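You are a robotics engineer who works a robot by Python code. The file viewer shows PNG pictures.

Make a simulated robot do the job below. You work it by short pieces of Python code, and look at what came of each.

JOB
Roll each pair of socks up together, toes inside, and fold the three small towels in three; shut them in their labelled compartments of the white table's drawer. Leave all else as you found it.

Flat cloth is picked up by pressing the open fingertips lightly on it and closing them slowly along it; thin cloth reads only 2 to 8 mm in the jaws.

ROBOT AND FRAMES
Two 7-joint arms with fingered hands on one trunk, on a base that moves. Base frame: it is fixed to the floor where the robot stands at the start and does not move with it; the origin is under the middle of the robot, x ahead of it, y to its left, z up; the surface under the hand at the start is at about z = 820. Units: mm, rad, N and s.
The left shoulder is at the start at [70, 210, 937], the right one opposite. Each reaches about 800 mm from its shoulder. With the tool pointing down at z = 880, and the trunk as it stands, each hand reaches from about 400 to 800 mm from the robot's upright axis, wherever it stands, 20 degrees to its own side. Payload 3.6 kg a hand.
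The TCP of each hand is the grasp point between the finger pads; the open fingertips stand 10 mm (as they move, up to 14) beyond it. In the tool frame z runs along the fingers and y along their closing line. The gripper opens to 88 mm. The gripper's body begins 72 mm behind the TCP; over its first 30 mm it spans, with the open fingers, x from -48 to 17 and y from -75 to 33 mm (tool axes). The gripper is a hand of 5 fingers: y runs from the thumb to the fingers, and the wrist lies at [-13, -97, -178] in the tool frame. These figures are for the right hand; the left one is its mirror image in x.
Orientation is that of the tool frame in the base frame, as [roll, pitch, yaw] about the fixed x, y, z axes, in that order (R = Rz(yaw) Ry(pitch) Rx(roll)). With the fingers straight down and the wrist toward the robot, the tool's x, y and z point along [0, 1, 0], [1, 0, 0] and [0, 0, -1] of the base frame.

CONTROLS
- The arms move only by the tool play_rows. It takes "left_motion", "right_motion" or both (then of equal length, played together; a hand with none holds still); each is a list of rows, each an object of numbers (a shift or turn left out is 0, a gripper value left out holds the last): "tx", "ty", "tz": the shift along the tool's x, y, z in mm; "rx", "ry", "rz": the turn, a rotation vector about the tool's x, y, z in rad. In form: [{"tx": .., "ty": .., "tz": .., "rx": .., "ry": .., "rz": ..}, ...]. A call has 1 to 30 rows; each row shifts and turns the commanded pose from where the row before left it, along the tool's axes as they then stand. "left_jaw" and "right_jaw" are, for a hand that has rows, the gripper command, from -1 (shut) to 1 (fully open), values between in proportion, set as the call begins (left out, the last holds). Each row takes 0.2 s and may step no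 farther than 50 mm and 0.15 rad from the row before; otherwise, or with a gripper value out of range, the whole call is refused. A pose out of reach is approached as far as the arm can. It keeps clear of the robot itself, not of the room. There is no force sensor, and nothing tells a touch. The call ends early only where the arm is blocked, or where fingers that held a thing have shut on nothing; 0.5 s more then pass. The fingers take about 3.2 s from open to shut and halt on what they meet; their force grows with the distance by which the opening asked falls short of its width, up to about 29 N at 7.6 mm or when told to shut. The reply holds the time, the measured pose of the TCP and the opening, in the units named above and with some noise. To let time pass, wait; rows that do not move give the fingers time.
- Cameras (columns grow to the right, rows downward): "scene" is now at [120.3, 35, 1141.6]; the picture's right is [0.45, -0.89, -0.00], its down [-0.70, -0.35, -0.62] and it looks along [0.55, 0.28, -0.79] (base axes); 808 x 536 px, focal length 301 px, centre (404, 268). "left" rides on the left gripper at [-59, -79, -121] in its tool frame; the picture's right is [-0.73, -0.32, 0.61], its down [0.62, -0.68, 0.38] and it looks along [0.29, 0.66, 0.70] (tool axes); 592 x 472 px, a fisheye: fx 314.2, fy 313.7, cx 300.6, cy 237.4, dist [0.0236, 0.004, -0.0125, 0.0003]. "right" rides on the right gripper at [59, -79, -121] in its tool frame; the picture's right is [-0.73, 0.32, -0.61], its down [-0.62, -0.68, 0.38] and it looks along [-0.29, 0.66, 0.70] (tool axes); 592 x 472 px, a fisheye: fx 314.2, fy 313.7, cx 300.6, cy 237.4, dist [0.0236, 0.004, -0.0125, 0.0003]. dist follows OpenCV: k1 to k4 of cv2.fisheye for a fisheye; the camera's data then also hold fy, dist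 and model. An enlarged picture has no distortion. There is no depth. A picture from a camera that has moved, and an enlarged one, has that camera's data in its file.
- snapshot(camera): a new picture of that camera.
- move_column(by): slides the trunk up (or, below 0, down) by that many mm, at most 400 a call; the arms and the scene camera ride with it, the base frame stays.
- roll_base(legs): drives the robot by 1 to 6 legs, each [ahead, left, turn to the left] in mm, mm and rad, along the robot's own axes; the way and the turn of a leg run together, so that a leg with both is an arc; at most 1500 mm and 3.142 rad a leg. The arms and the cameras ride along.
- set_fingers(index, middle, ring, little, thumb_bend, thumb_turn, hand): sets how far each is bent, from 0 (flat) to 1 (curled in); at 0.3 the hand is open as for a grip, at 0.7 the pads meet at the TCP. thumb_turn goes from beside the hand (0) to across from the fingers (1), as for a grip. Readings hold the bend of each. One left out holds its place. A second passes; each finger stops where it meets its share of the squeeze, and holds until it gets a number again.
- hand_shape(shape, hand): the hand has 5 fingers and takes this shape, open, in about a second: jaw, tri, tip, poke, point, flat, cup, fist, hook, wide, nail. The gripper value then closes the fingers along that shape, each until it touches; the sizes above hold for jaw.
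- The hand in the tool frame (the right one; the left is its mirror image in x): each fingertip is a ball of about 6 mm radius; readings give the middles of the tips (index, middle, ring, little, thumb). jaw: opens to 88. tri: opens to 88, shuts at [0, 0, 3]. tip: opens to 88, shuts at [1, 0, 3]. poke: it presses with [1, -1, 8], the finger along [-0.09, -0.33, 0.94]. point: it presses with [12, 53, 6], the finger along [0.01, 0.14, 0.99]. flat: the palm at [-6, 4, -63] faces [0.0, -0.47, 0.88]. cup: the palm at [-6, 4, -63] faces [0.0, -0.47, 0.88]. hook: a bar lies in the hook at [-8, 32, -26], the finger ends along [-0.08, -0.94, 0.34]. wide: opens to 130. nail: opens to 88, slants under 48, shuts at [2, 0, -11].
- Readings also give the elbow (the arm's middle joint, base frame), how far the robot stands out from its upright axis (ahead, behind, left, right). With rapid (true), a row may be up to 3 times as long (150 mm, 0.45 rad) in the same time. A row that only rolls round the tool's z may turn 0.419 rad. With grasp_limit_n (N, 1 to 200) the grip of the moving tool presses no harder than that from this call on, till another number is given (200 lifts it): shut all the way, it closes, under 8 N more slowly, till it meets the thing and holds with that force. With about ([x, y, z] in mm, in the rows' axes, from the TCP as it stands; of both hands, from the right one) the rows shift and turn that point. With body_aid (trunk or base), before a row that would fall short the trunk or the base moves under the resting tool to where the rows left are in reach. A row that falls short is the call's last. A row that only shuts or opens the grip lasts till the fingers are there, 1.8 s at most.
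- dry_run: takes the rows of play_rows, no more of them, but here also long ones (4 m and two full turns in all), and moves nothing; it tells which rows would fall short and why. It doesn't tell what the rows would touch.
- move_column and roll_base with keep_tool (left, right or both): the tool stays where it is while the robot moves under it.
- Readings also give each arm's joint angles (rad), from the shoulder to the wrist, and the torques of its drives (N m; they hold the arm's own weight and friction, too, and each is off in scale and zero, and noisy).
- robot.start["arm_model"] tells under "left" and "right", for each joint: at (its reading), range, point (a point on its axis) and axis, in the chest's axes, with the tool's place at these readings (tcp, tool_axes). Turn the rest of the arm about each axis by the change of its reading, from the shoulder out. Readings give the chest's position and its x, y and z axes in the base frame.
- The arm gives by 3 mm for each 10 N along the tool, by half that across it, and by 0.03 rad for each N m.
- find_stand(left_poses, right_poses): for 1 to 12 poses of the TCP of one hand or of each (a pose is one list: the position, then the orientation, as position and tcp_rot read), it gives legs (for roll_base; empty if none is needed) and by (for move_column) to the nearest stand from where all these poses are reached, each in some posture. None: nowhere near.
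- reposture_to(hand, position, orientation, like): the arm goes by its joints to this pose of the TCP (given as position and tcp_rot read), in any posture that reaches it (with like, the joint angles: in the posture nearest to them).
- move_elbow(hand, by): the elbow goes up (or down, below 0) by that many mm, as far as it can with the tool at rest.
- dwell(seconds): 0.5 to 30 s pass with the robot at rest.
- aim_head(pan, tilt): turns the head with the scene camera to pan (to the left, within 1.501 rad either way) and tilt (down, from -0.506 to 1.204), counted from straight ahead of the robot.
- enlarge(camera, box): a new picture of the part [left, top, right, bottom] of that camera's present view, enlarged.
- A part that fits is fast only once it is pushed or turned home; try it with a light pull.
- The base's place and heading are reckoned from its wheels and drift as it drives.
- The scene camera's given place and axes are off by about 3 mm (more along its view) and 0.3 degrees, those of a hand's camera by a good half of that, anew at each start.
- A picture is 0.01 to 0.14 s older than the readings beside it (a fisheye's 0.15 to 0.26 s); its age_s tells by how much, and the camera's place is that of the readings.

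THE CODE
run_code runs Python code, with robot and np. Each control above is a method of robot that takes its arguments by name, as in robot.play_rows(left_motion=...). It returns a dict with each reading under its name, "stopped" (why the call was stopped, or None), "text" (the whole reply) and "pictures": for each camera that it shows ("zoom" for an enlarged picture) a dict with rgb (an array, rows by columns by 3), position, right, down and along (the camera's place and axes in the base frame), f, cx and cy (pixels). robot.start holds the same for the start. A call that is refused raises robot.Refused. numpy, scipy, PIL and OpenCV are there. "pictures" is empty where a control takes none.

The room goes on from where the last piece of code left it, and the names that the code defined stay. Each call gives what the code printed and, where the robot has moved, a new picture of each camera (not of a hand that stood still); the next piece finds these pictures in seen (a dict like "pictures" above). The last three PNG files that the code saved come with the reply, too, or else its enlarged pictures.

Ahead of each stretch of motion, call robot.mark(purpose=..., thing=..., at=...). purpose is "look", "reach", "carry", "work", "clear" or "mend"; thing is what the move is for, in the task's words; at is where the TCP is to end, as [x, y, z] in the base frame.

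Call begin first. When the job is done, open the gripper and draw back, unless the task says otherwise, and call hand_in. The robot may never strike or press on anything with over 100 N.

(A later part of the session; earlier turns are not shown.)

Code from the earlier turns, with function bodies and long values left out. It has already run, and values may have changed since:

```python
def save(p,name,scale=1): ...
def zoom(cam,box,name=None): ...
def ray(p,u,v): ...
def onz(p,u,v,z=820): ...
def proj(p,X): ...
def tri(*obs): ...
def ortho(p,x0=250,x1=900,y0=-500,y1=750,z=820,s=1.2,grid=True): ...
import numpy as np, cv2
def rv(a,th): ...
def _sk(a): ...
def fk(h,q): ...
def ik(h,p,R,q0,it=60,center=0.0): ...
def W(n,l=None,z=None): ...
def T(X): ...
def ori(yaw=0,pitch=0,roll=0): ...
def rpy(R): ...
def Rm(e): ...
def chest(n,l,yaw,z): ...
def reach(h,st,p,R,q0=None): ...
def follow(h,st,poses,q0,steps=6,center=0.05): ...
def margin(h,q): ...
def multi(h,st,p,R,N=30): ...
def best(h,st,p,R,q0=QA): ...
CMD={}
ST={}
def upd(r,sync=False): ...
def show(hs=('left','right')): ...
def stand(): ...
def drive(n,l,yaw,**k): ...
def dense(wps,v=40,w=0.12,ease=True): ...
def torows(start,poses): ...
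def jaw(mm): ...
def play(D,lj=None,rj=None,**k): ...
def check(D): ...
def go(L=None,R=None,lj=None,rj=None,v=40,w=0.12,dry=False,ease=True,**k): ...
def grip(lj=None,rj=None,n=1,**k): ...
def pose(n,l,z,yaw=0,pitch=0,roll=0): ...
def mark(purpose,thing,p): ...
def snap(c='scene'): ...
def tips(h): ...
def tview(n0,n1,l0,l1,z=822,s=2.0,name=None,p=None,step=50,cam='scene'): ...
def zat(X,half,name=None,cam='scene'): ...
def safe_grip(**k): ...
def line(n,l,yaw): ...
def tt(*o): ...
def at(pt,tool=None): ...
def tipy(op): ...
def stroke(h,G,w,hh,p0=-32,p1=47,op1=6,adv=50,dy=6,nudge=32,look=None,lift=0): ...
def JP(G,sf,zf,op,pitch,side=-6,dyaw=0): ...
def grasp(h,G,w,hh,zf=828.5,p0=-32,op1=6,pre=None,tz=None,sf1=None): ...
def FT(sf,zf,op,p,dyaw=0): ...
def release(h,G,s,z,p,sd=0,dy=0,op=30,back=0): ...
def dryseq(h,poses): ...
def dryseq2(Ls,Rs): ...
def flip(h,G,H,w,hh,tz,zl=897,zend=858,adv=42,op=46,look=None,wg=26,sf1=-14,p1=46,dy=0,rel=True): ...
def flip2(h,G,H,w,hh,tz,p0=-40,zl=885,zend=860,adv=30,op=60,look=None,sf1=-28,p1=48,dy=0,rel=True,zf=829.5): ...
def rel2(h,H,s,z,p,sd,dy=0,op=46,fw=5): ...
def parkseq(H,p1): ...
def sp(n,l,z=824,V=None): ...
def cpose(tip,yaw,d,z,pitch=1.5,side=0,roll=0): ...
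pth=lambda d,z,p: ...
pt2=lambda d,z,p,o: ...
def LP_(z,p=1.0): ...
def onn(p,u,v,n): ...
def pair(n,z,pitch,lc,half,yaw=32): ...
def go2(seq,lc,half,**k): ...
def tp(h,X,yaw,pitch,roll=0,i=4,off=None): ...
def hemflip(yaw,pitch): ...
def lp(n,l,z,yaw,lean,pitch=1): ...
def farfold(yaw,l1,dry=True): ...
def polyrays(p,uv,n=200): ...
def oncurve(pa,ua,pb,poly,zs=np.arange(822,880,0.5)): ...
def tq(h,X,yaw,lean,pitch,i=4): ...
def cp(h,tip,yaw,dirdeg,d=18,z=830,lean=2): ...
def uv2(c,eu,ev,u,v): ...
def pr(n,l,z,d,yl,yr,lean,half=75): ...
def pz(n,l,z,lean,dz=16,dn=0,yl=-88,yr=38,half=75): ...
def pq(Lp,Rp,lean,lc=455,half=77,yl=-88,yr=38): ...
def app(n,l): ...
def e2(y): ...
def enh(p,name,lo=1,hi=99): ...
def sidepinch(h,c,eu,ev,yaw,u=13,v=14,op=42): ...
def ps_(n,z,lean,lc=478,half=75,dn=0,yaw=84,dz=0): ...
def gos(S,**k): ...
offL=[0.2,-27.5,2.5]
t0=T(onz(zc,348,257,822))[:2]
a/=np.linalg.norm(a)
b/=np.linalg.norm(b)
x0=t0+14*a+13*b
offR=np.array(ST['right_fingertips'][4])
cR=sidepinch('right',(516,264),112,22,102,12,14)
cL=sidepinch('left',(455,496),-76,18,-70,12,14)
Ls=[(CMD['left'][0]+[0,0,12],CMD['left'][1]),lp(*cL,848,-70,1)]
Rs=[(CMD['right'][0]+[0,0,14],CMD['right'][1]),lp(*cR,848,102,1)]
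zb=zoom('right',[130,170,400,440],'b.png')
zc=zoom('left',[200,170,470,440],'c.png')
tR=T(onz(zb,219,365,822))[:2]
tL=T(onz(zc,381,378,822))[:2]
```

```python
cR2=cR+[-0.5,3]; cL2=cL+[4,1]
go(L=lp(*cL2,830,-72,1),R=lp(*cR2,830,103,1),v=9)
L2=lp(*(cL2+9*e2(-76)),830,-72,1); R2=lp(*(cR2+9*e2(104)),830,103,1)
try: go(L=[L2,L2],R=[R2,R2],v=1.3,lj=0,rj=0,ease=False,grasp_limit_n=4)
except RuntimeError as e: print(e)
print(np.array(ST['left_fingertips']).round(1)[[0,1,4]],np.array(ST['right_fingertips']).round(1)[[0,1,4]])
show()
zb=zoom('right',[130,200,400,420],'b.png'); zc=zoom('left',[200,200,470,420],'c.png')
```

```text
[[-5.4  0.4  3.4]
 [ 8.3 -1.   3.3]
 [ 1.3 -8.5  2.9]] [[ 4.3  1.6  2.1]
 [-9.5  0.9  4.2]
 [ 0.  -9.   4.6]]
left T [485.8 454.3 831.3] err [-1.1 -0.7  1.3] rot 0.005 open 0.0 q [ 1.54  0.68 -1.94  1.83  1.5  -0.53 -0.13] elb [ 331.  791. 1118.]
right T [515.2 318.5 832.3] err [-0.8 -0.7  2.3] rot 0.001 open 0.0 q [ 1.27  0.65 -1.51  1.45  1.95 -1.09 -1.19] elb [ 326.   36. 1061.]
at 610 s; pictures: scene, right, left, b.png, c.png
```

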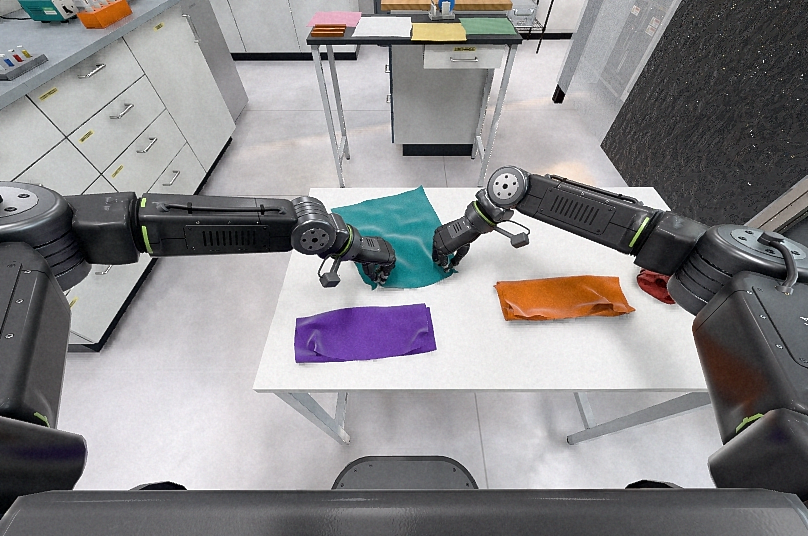

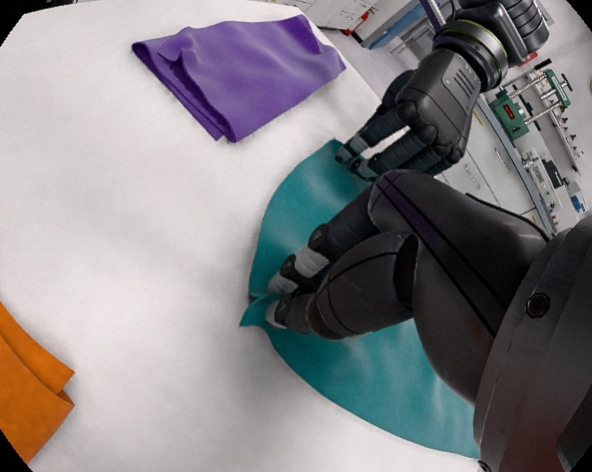

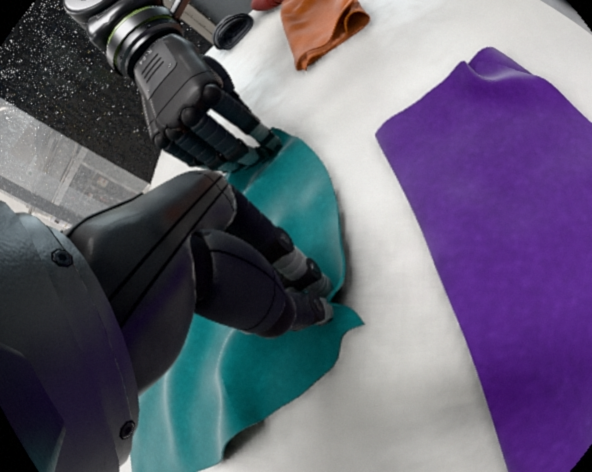

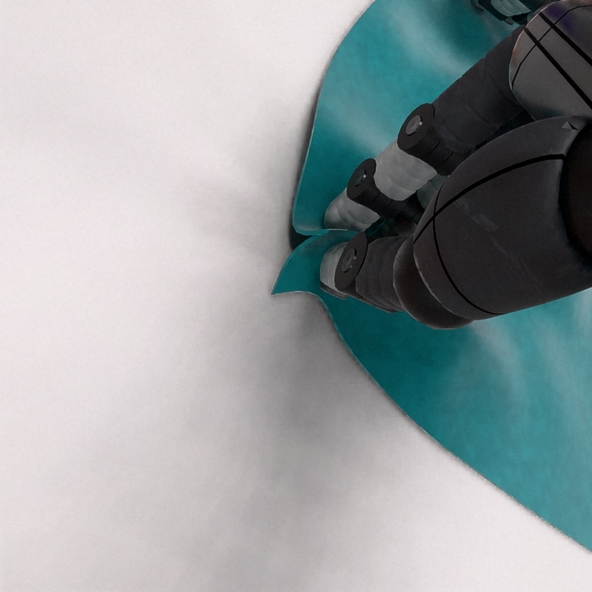

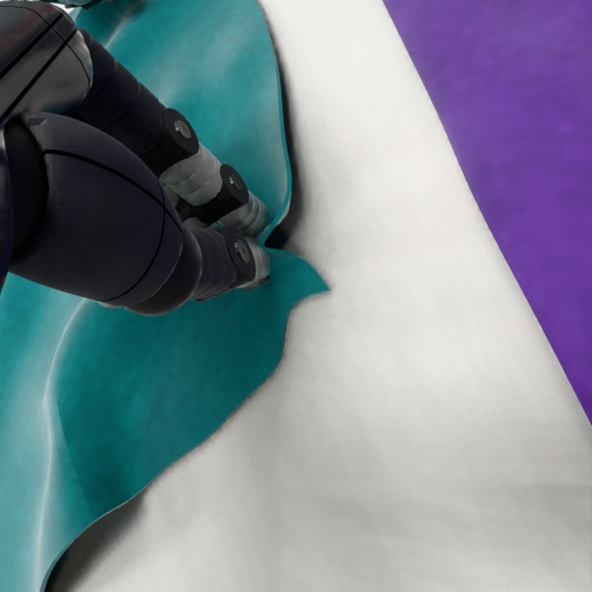

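```python
S=[(lp(482,458,862,-75,0),lp(500,316,862,96,0)),ps_(455,915,-2,388,73,-6,yaw=86),ps_(425,975,-5,388,73,2),ps_(414,1015,-5,388,73,4)]
if gos(S,v=20,dry=True):
    mark('work','teal towel: lift the near edge',S[-1][1])
    gos(S,v=[14,20,20,18]); show()
    print(ST['left_fingertips'][4],ST['right_fingertips'][4])
    zb=zoom('right',[60,150,420,470],'b.png'); zc=zoom('left',[180,150,540,470],'c.png')
```

```text
12 rows ok
left T [ 414.7  459.4 1015.1] err [-1.3 -1.6  0.1] rot 0.005 open 0.0 q [ 1.84  0.82 -1.71  2.05  2.03 -0.93 -0.32] elb [ 299.  824. 1195.]
right T [ 411.2  314.1 1016.4] err [-0.8 -0.9  1.4] rot 0.002 open 0.0 q [ 1.63  0.95 -1.46  2.07  1.98 -1.11 -0.36] elb [ 276.  -34. 1153.]
[2.6, -6.1, 2.1] [-0.5, -10.5, 4.0]
at 614 s; pictures: scene, right, left, b.png, c.png
```

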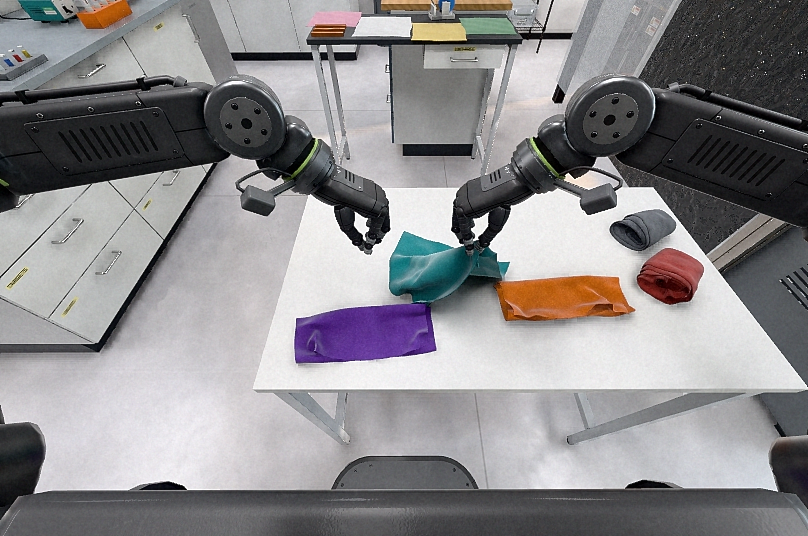

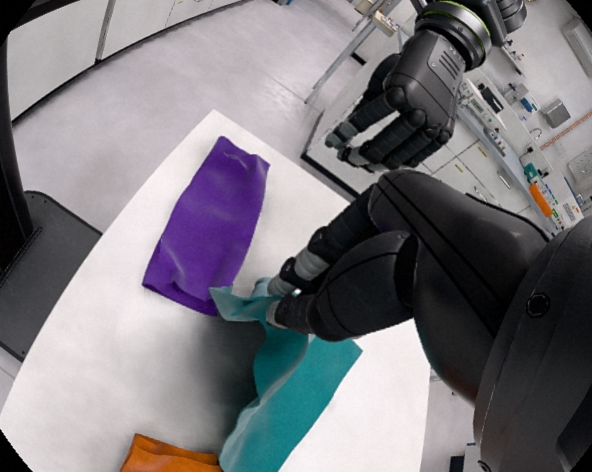

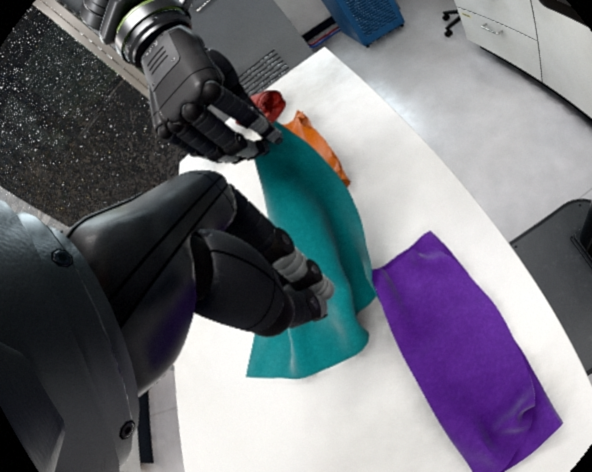

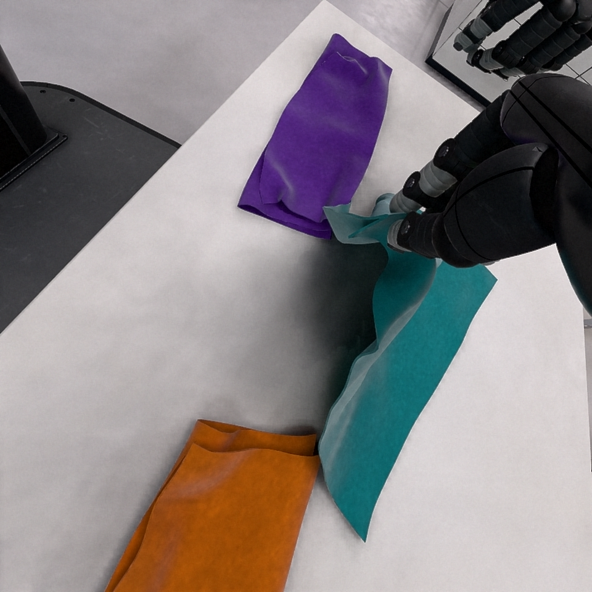

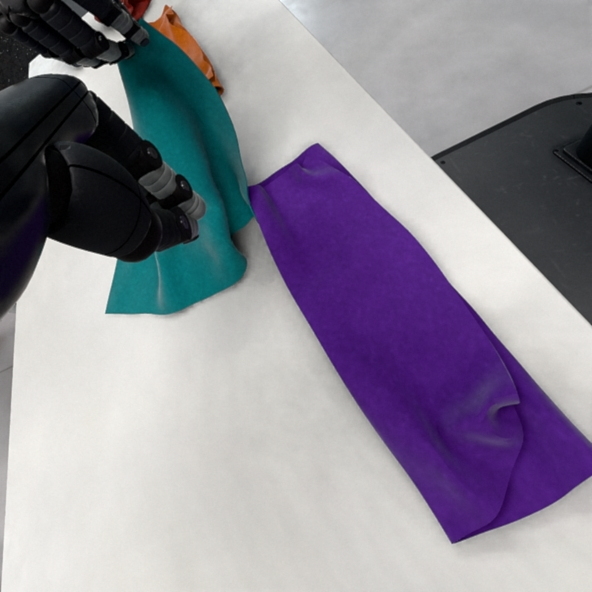

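```python
za=zat((480,370,840),110,'a.png'); zc=zoom('left',[290,220,420,390],'c.png')
print(np.array(ST['right_fingertips']).round(1))
```

```text
[[  6.2   1.2   2.9]
 [-10.7  -0.8   4. ]
 [-22.7  -1.    0.1]
 [-35.8   0.3 -10.5]
 [ -0.5 -10.5   4. ]]
at 616 s; pictures: a.png, c.png
```

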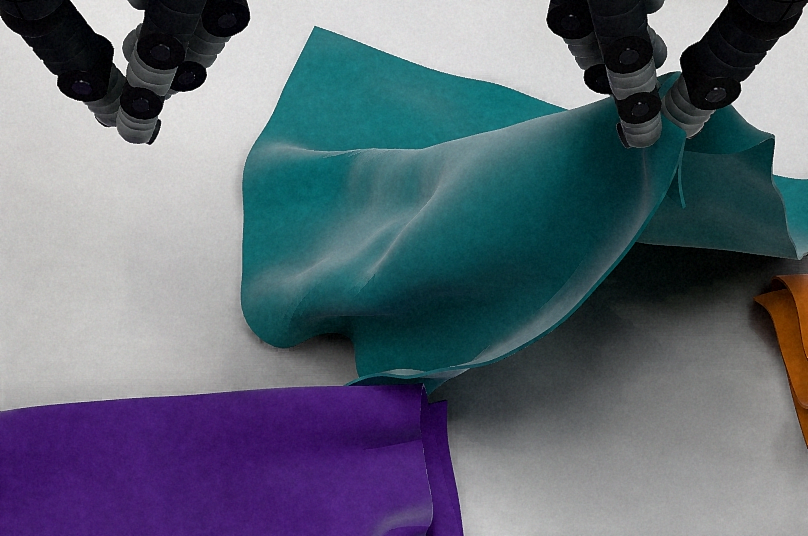

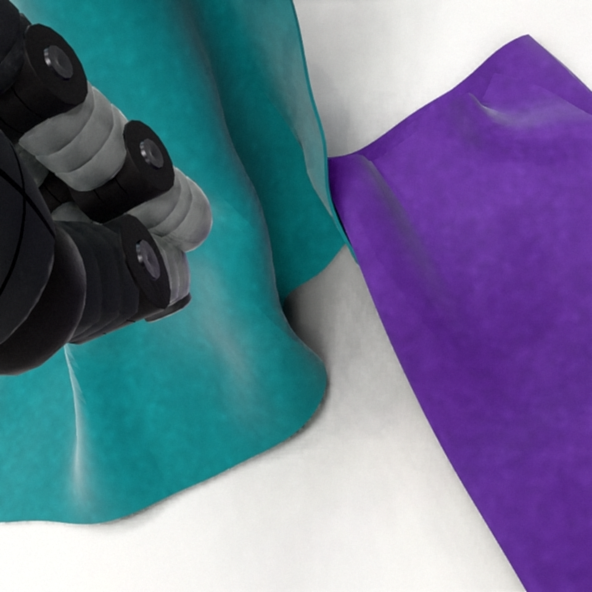

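```python
tF=T(onz(za,315,26,822))[:2]; e1=T(onz(za,480,80,822))[:2]-tF; e0=T(onz(za,262,135,822))[:2]-tF; e1/=np.linalg.norm(e1); e0/=np.linalg.norm(e0); print(tF,e1,e0)
x0=tF-[4,0]+17*e1+17*e0; print(x0)
Ls=[lp(500,470,985,-70,0),tp('left',(*(x0+[0,3]),868),-50,10,off=offL),tp('left',(*x0,826.3),-50,10,off=offL)]
mark('mend','teal towel: spread it again',Ls[-1])
go(L=Ls[:2],v=28,lj=42)
go(L=Ls[2:],v=10); show(['left'])
x1=np.array([708,538.]); Rend=np.array([480,310,845.]); R0=T(CMD['right'][0])
Ls=[];Rs=[]
for f in (0.3,0.55,0.8,1.0):
    x=x0+(x1-x0)*f; rxy=R0[:2]+(Rend[:2]-R0[:2])*f; d=np.linalg.norm(x-rxy); z=826+np.sqrt(max(316**2-d**2,0)) if f<1 else 845
    z=min(z,R0[2]); print(x.round(),rxy.round(),round(z)); Ls.append(tp('left',(*x,826.3),-50+10*f,10,off=offL)); Rs.append(lp(*rxy,z,84+4*f,-5+6*f))
go(L=Ls,R=Rs,v=16,dry=True)
za=zat((560,400,840),140,'a.png')
```

```text
[635.6  407.67] [-0.41 -0.91] [-0.94  0.33]
[608.53 397.88]
left T [624.9 376.7 835.4] err [-0.6 -0.7  1.9] rot 0.002 open 41.6 q [ 1.51  0.31 -1.96  1.28  1.42 -0.35  0.27] elb [ 375.  688. 1108.]
[638. 440.] [432. 313.] 1015
[663. 475.] [449. 312.] 992
[688. 510.] [466. 311.] 931
[708. 538.] [480. 310.] 845
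17 rows ok
at 620 s; pictures: scene, left, a.png
```

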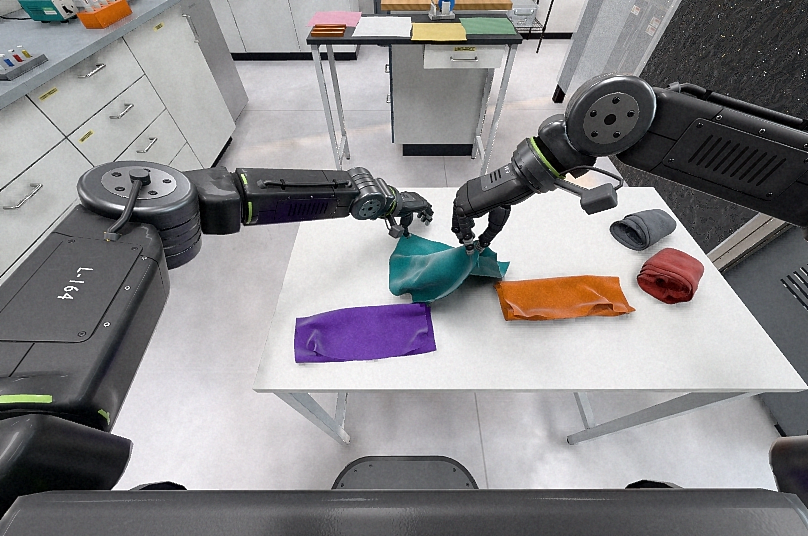

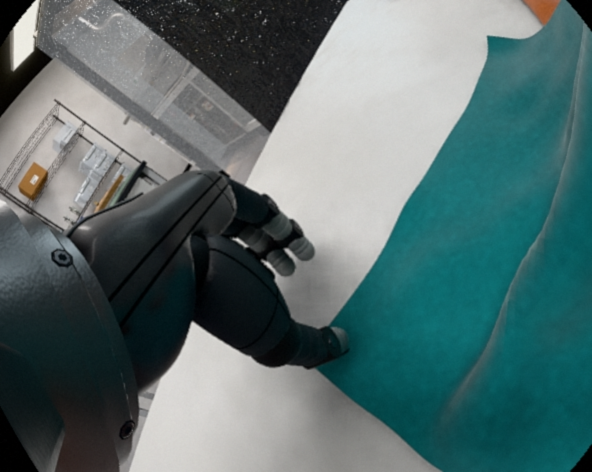

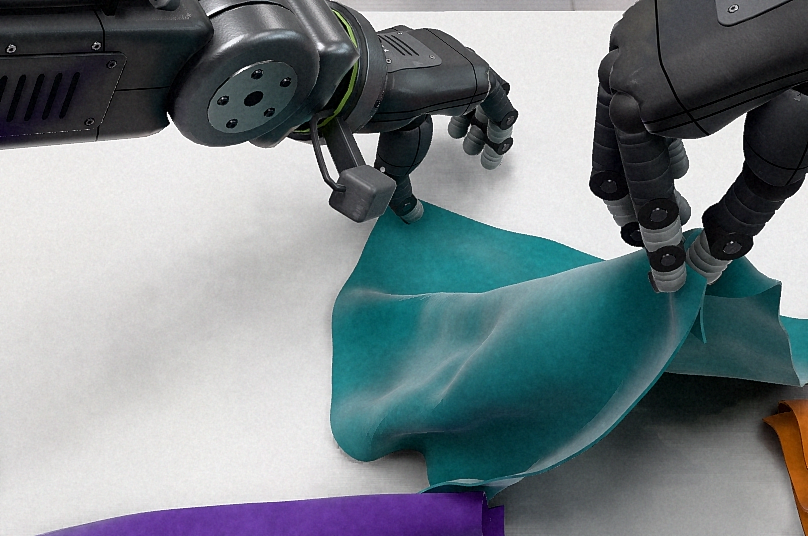

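```python
x1=np.array([697,524.]); Ls=[];Rs=[]
for f in (0.3,0.55,0.8,1.0):
    x=x0+(x1-x0)*f; rxy=R0[:2]+(Rend[:2]-R0[:2])*f; d=np.linalg.norm(x-rxy); z=826+np.sqrt(max(300**2-d**2,0)) if f<1 else 842
    z=min(z,R0[2]); Ls.append(tp('left',(*x,826.3),-50+10*f,10,off=offL)); Rs.append(lp(*rxy,z,84+4*f,-5+6*f))
go(L=Ls,R=Rs,v=16); show(); print(ST['right_fingertips'][4])
tv=tview(420,820,200,640,s=1.9,name='t.png',step=50)
```

```text
left T [716.7 506.3 834.6] err [-0.6 -0.4  1.1] rot 0.005 open 42.4 q [ 1.35  0.38 -1.66  0.86  1.82 -0.52 -0.4 ] elb [ 365.  705. 1071.]
right T [478.8 309.2 844. ] err [-1.2 -0.8  2. ] rot 0.007 open 0.0 q [ 1.31  0.83 -1.59  1.78  1.79 -0.86 -0.78] elb [ 294.  -10. 1078.]
[-0.5, -10.5, 4.0]
at 624 s; pictures: scene, right, left, t.png
```

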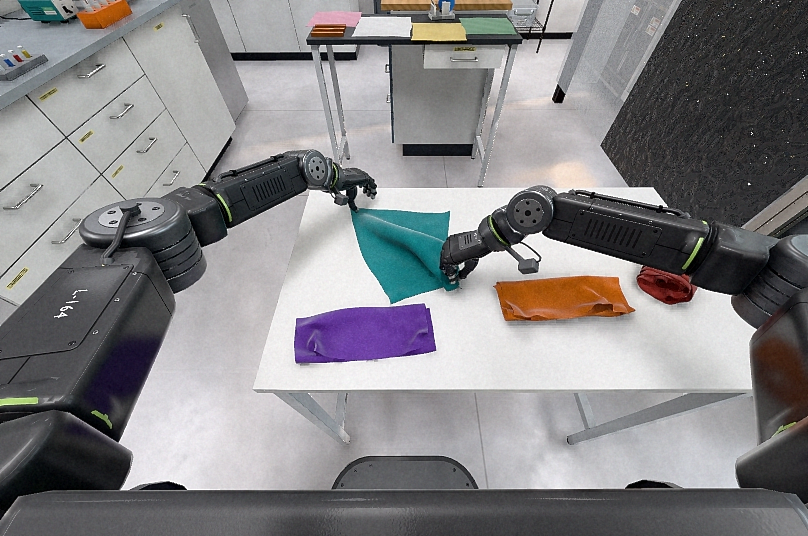

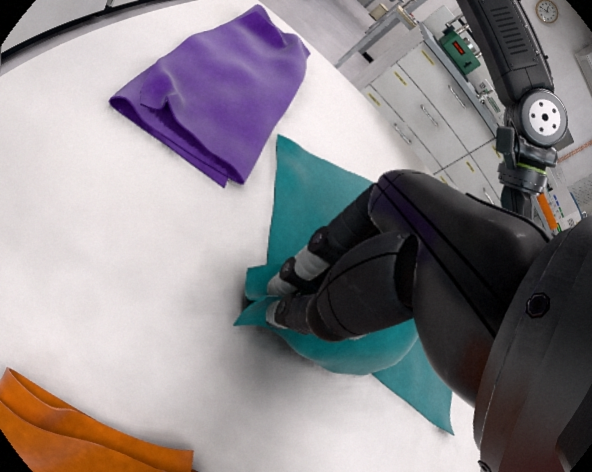

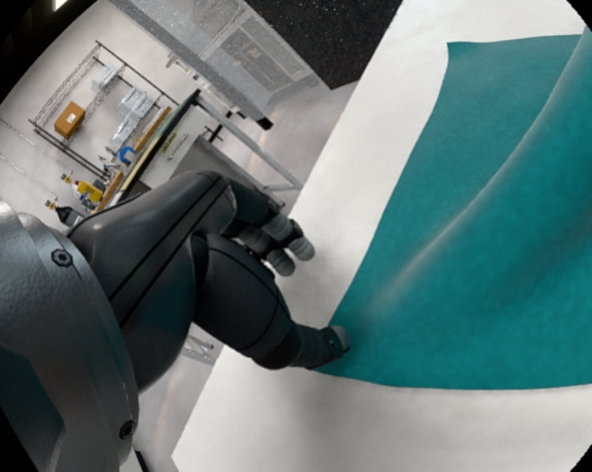

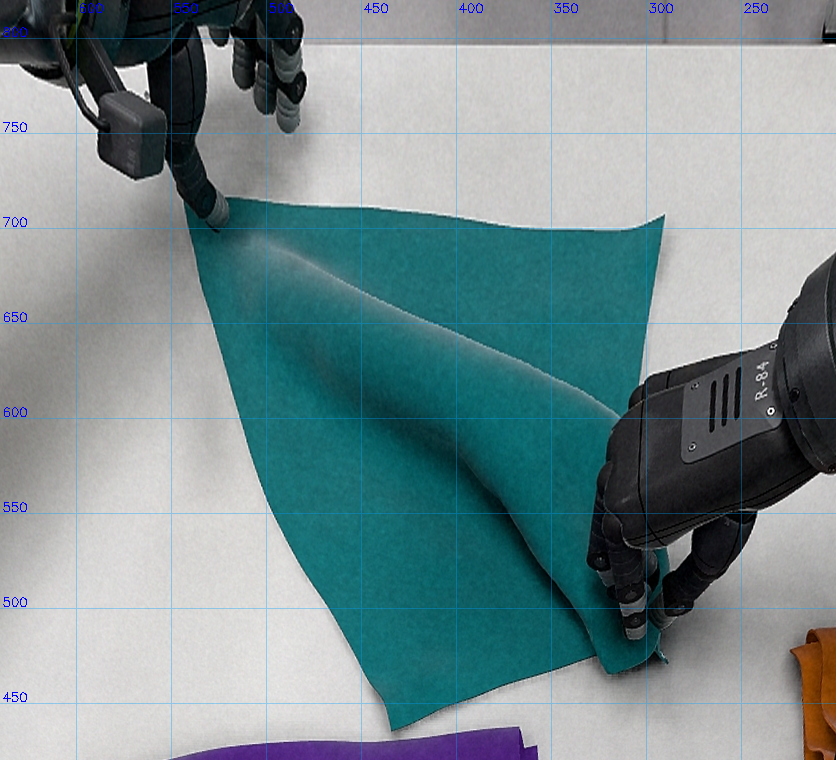

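```python
cL=sidepinch('left',(433,432),-70,25,-66,12,15); print(cL)
Ls=[(CMD['left'][0]+[0,0,22],CMD['left'][1]),lp(600,480,895,-52,2),lp(*(cL+[5,20]),868,-66,1)]
Rs=[CMD['right'],lp(490,280,858,92,1),lp(497,252,852,96,1)]
mark('mend','teal towel: near left corner',Ls[-1])
go(L=Ls,R=Rs,v=[14,30,28]); print(ST['right_fingertips'][4])
tv=tview(400,800,200,640,s=1.9,name='t.png',step=50)
zc=zoom('left',[200,170,470,440],'c.png')
```

```text
[461.97 401.76]
[-0.2, -8.6, 3.5]
at 627 s; pictures: scene, right, left, t.png, c.png
```

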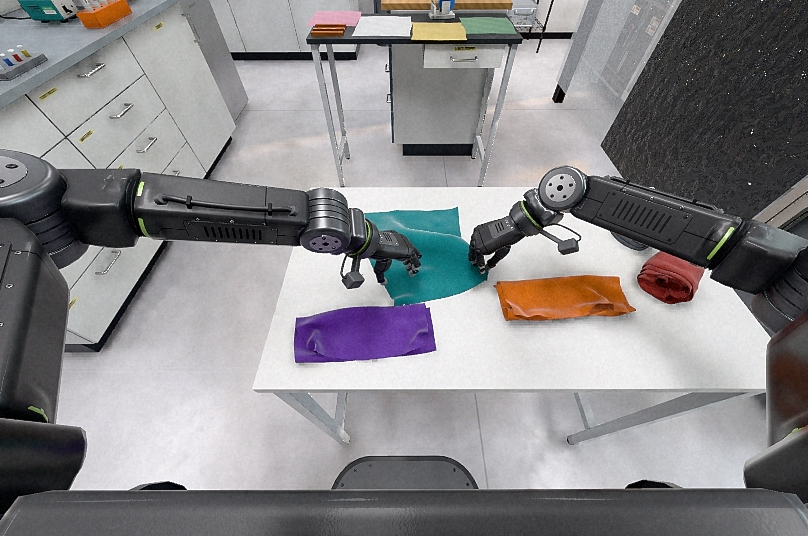

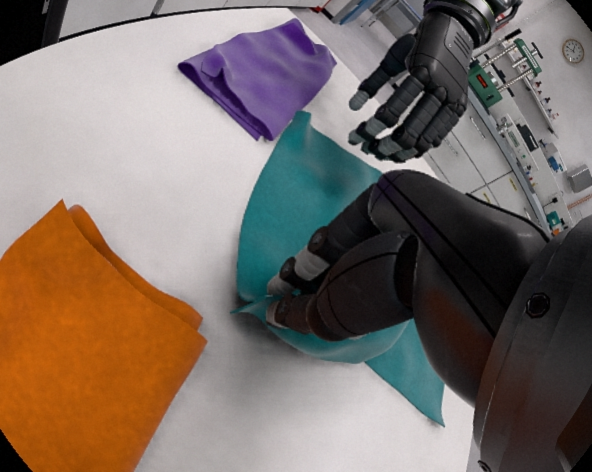

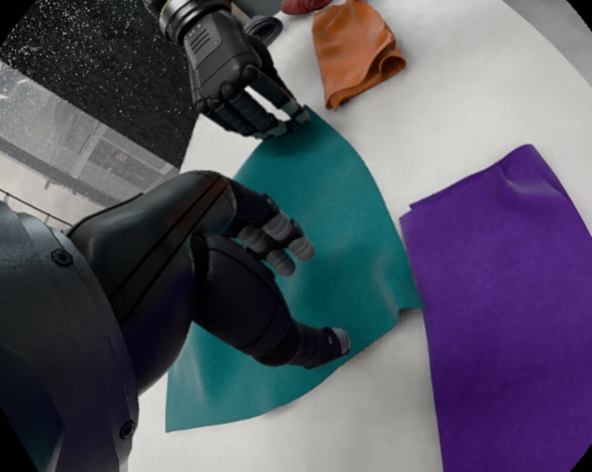

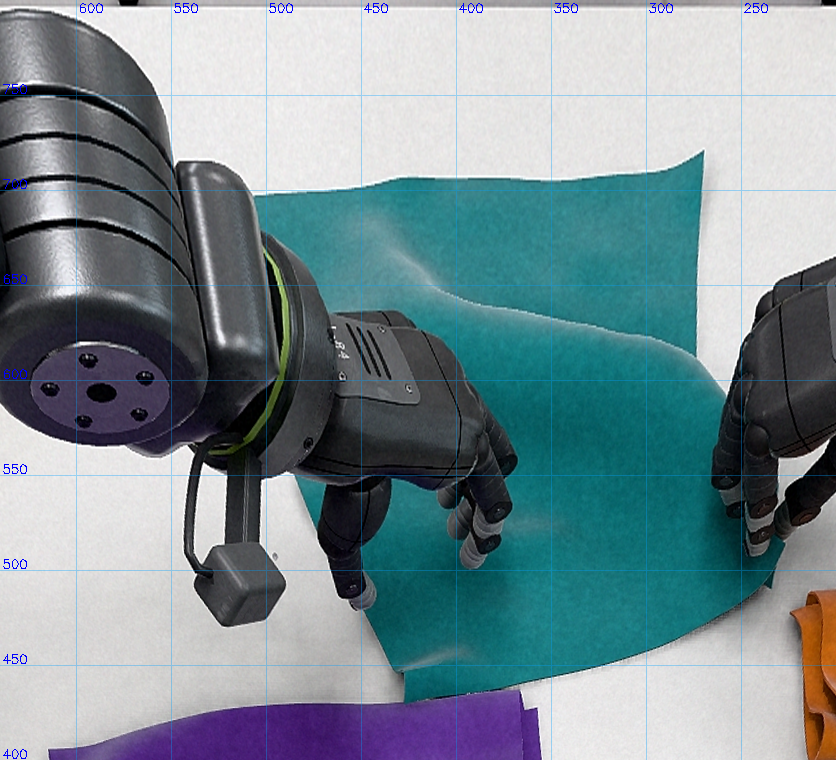

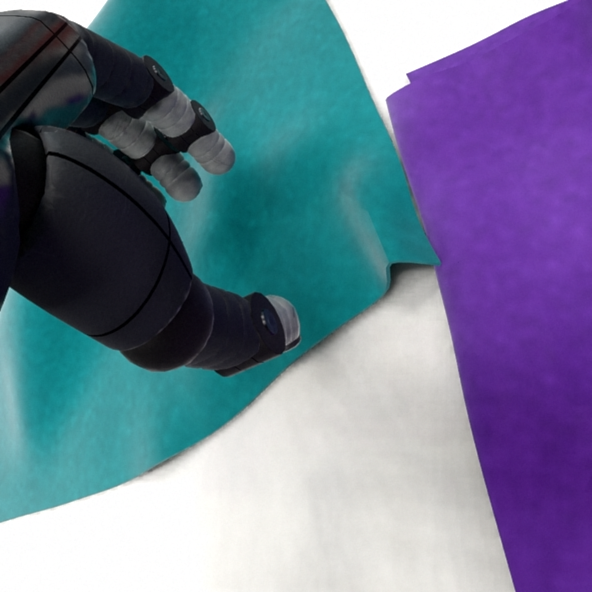

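```python
tL=T(onz(zc,440,265,822))[:2]; print(tL,[T(onz(zc,*uv,822))[:2].round() for uv in ((395,150),(350,50),(330,335))])
cL=np.array([447.5,390.])
go(L=[lp(*cL,850,-75,1),lp(*cL,830,-75,1)],v=[14,10])
c2=cL+[20,0]
go(L=lp(*c2,830,-76,1),v=8)
L2=lp(*(c2+13*e2(-78)),830,-76,1)
try: go(L=[L2,L2],v=1.8,lj=0,ease=False,grasp_limit_n=6)
except RuntimeError as e: print(e)
print(np.array(ST['left_fingertips']).round(1)[[0,1,4]],np.array(ST['right_fingertips']).round(1)[[0,1,4]])
show()
zc=zoom('left',[200,200,470,420],'c.png'); za=zat((480,330,830),100,'a.png')
```

```text
[425.38 425.26] [array([433., 385.]), array([443., 338.]), array([463., 441.])]
[[-5.2  3.   3.9]
 [ 9.7  1.1  4.8]
 [ 1.1 -9.3  3.3]] [[  6.2   1.2   2.9]
 [-10.7  -0.8   4. ]
 [ -0.2  -8.6   3.5]]
left T [469.9 375.7 831.5] err [-0.4 -1.6  1.5] rot 0.003 open 0.0 q [ 1.56  0.46 -1.98  1.77  1.42 -0.5   0.05] elb [ 364.  729. 1126.]
right T [495.7 251.2 853.1] err [-1.3 -0.8  1.1] rot 0.005 open 0.0 q [ 1.3   0.89 -1.53  1.63  1.98 -1.04 -1.14] elb [ 283.  -22. 1083.]
at 633 s; pictures: scene, left, c.png, a.png
```

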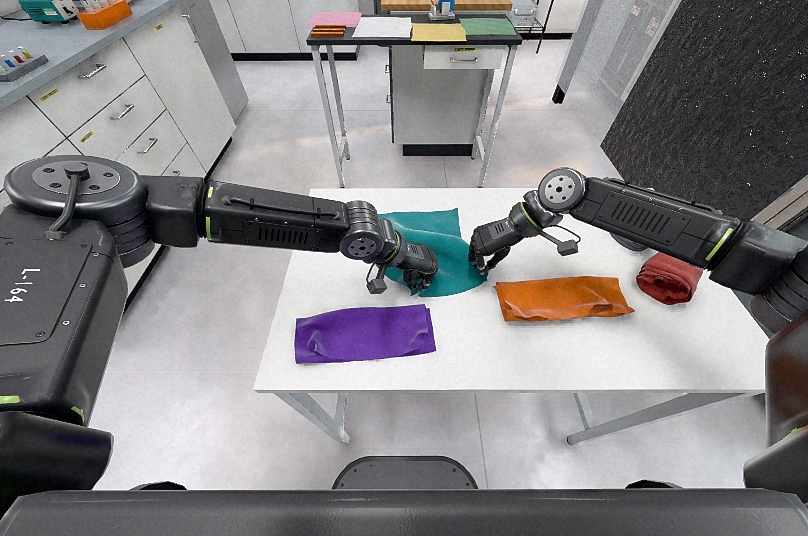

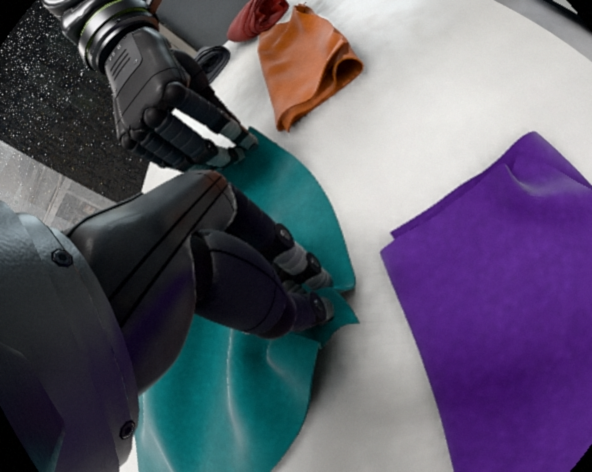

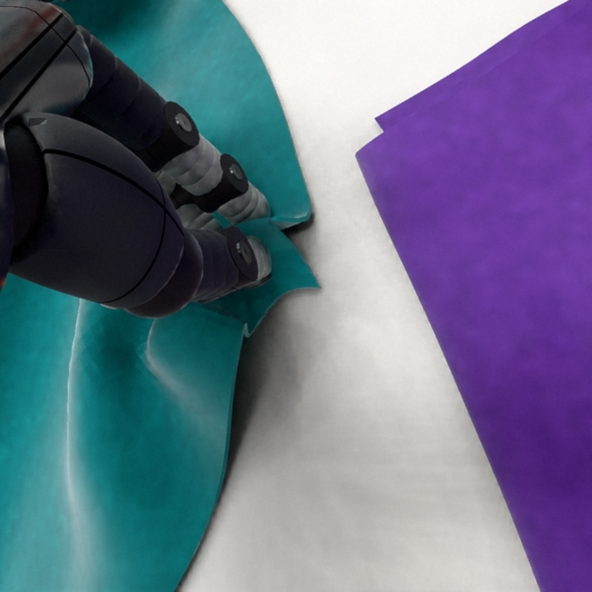

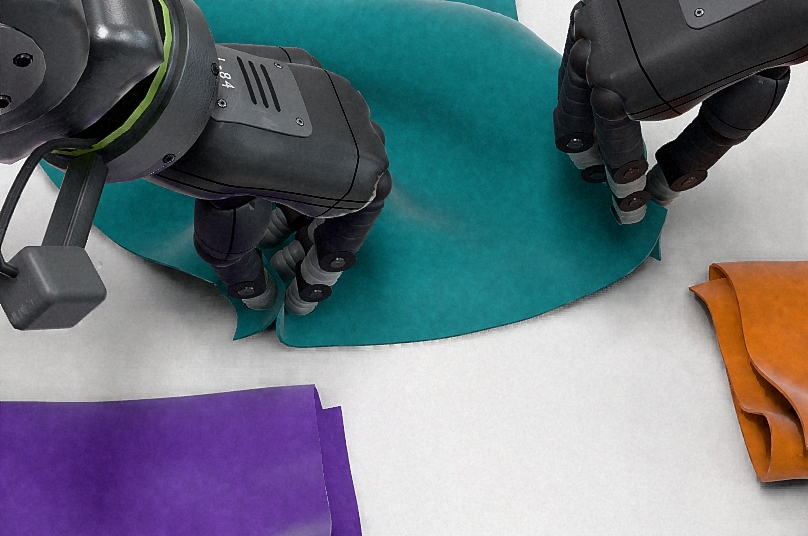

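```python
S=[(lp(472,385,865,-78,0),lp(488,258,872,94,0)),ps_(455,920,-2,355,64.5,-4,yaw=86),ps_(427,975,-5,378,64.5,0),ps_(414,1012,-5,384,64.5,3)]
if gos(S,v=20,dry=True):
    mark('work','teal towel: lift the near edge',S[-1][1])
    gos(S[:2],v=[12,18],grasp_limit_n=6)
    a,b=ST['left_fingertips'],ST['right_fingertips']; print(a[0],a[4],b[0],b[4])
    if a[0][1]-a[4][1]>8 and b[0][1]-b[4][1]>8:
        gos(S[2:],v=18); show()
        a,b=ST['left_fingertips'],ST['right_fingertips']; print(a[0],a[4],b[0],b[4])
    zb=zoom('right',[60,150,420,470],'b.png'); zc=zoom('left',[180,150,540,470],'c.png')
```

```text
12 rows ok
[-5.7, 4.3, 4.0] [0.8, -7.5, 2.5] [6.2, 1.2, 2.9] [-0.7, -8.3, 2.8]
left T [ 414.8  446.8 1012.6] err [-0.7 -1.7  0.6] rot 0.004 open 0.0 q [ 1.86  0.78 -1.74  2.04  2.03 -0.89 -0.3 ] elb [ 306.  814. 1201.]
right T [ 411.4  318.6 1013.1] err [-1.1 -0.9  1.1] rot 0.003 open 0.0 q [ 1.61  0.93 -1.44  2.07  1.96 -1.11 -0.35] elb [ 279.  -31. 1149.]
[-5.7, 4.3, 4.0] [0.8, -7.5, 2.5] [6.2, 1.2, 2.9] [-0.7, -8.3, 2.8]
at 637 s; pictures: scene, right, left, b.png, c.png
```

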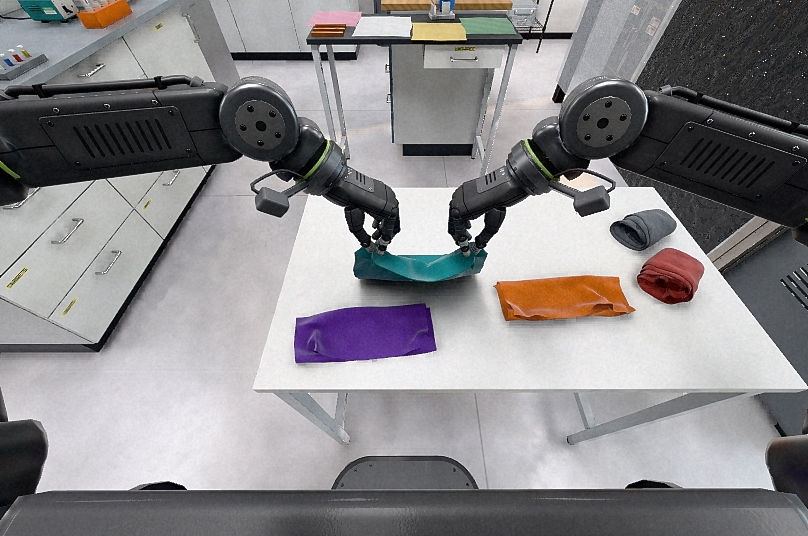

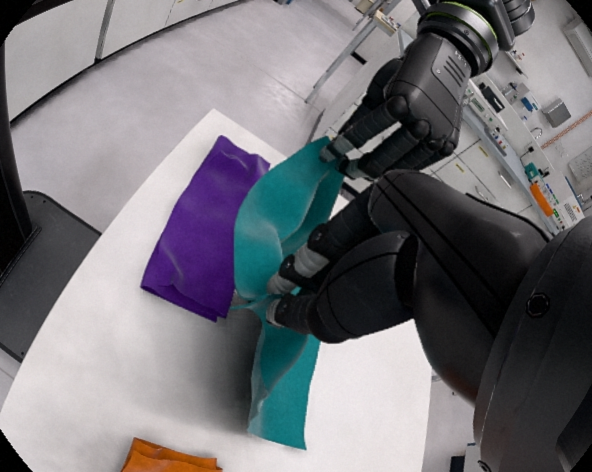

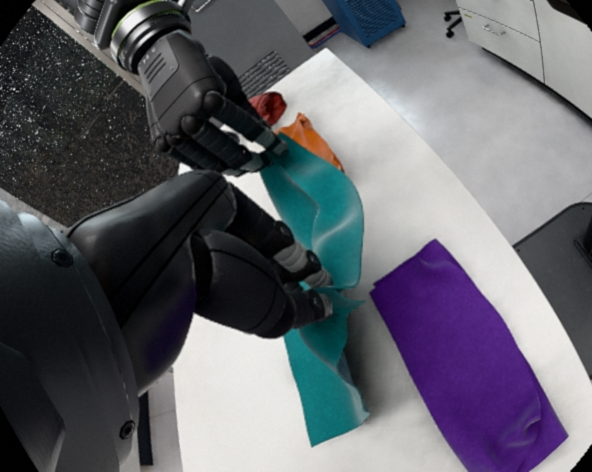

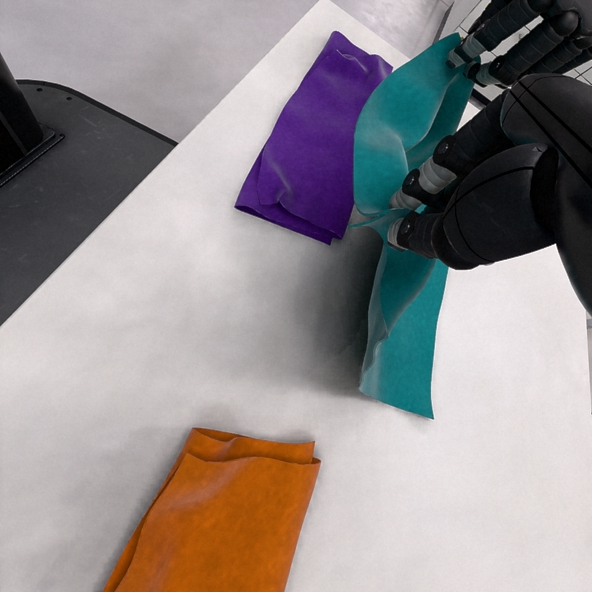

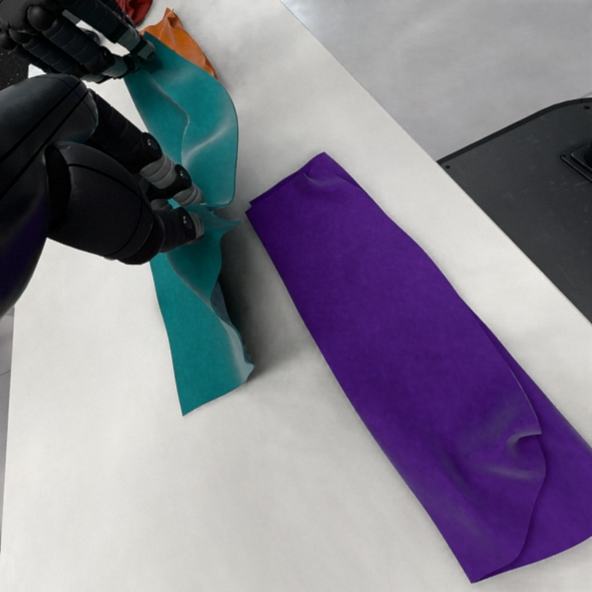

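```python
print('FR',T(onz(zb,433,418,822)),'mid',T(onz(zb,436,330,822)),T(onz(zb,447,275,822)),'FL',T(onz(zc,183,414,822)),T(onz(zc,152,270,822)),T(onz(zc,170,345,822)))
print('footR',T(onz(zb,361,392,830)),'footL',T(onz(zc,250,375,830)))
print('foot scene',[T(onz(seen['scene'],u,v,828)).round() for u,v in((355,277),(420,281),(482,272))])
```

```text
FR [572.5  262.77 822.  ] mid [557.36 330.53 822.  ] [557.18 387.23 822.  ] FL [554.39 505.87 822.  ] [555.02 376.13 822.  ] [552.61 452.27 822.  ]
footR [494.54 262.74 830.  ] footL [480.8  496.61 830.  ]
foot scene [array([497., 510., 828.]), array([486., 375., 828.]), array([509., 243., 828.])]
at 637 s; pictures: none, as the robot has not moved
```

```python
S=[ps_(451,1004,-6,384,66,0),ps_(504,972,-8,384,67,-3),ps_(544,928,-6,384,67,-6),ps_(535,899,-2,384,67,-6),ps_(508,871,0,384,67,-7),ps_(494,852,1,384,67,-7)]
if gos(S,v=17,dry=True):
    mark('work','teal towel: fold in three',S[-1][1])
    gos(S,v=[17,17,17,15,13,13]); show()
    tv=tview(410,660,200,580,s=2.1,name='t.png',step=25)
    zb=zoom('right',[130,190,420,470],'b.png'); zc=zoom('left',[180,190,470,470],'c.png')
```

```text
17 rows ok
left T [490.1 449.6 853. ] err [-0.4 -1.4  1. ] rot 0.004 open 0.0 q [ 1.55  0.66 -1.88  1.75  1.84 -0.65 -0.57] elb [ 335.  785. 1122.]
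right T [496.5 316.3 853.4] err [-1.  -0.7  1.4] rot 0.004 open 0.0 q [ 1.32  0.8  -1.57  1.74  1.77 -0.86 -0.7 ] elb [ 302.   -1. 1079.]
at 642 s; pictures: scene, right, left, t.png, b.png, c.png
```

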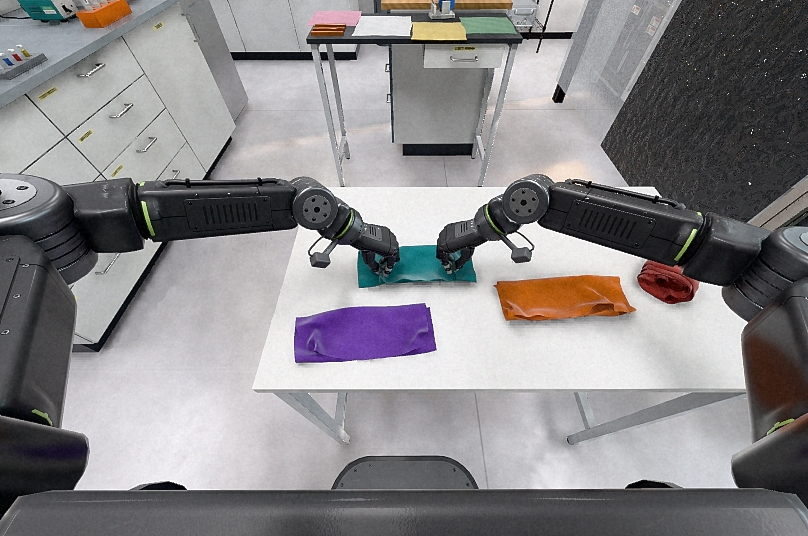

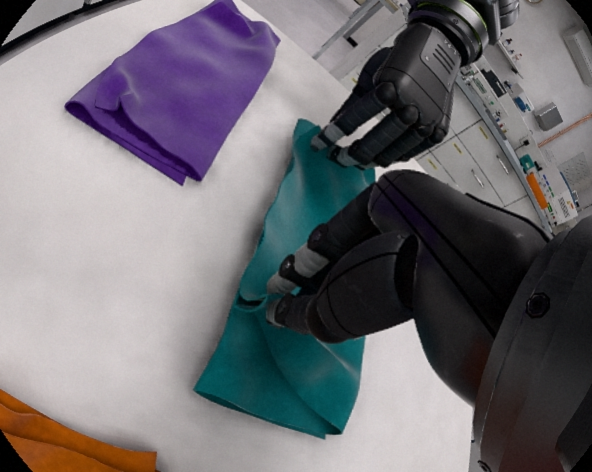

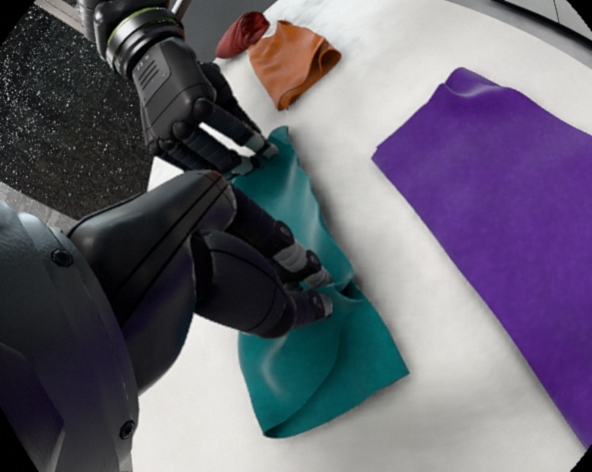

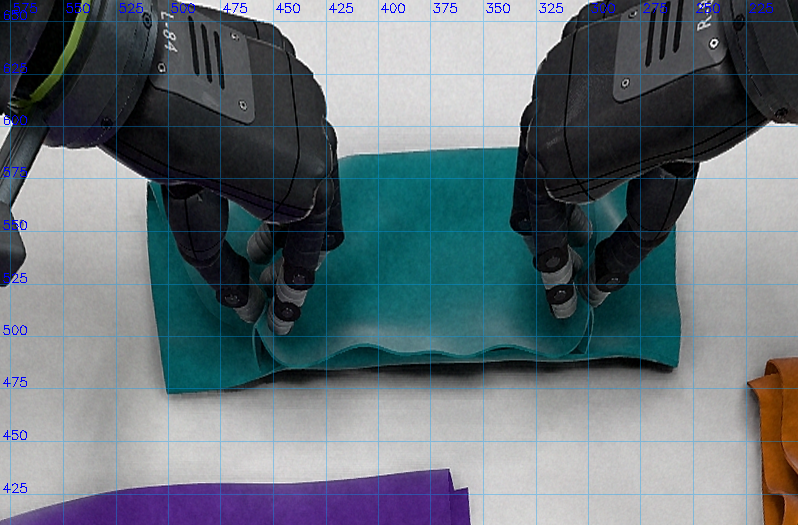

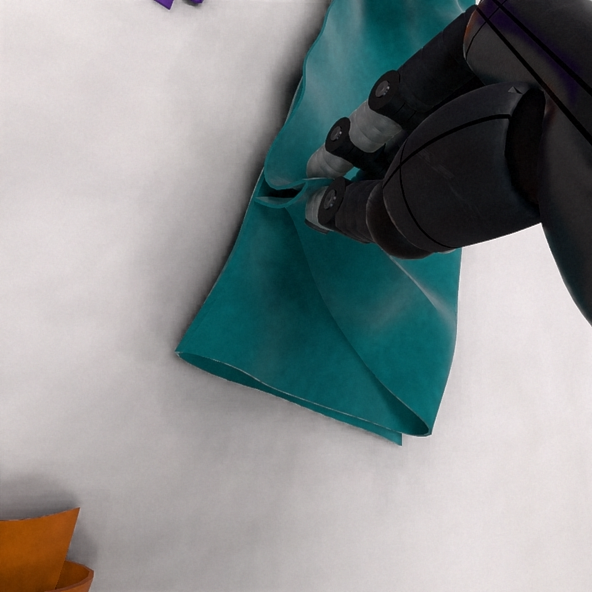

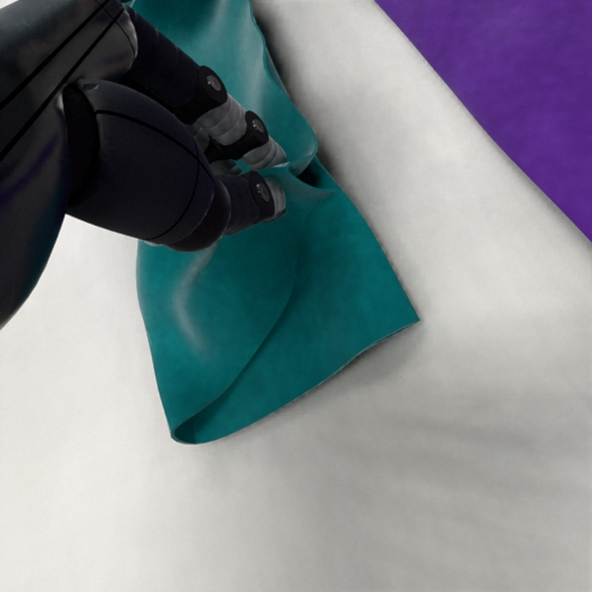

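```python
a=ps_(495,834,1,384,68,-7); b=ps_(494,833.5,1,383,90,-7)
mark('work','teal towel: spread the corners',b[1])
gos([a],v=8); show()
try: gos([b],v=2.4,lj=50,rj=50,ease=False)
except RuntimeError as e: print(e)
mark('clear','teal towel',lp(470,230,930,60,3))
go(L=[lp(490,475,860,-84,1),lp(450,560,950,-55,8)],R=[lp(497,291,860,84,1),lp(480,215,950,55,8)],v=[15,32])
tv=tview(410,660,200,580,s=2.1,name='t.png',step=25)
za=zat((520,383,830),105,'a.png')
```

```text
left T [491.2 450.4 834.9] err [-0.3 -1.6  0.9] rot 0.005 open 0.0 q [ 1.51  0.65 -1.88  1.72  1.83 -0.63 -0.6 ] elb [ 336.  782. 1112.]
right T [497.4 315.5 835.1] err [-1.1 -0.5  1.1] rot 0.006 open 0.0 q [ 1.3   0.78 -1.6   1.7   1.77 -0.83 -0.73] elb [ 303.    1. 1073.]
at 647 s; pictures: scene, right, left, t.png, a.png
```

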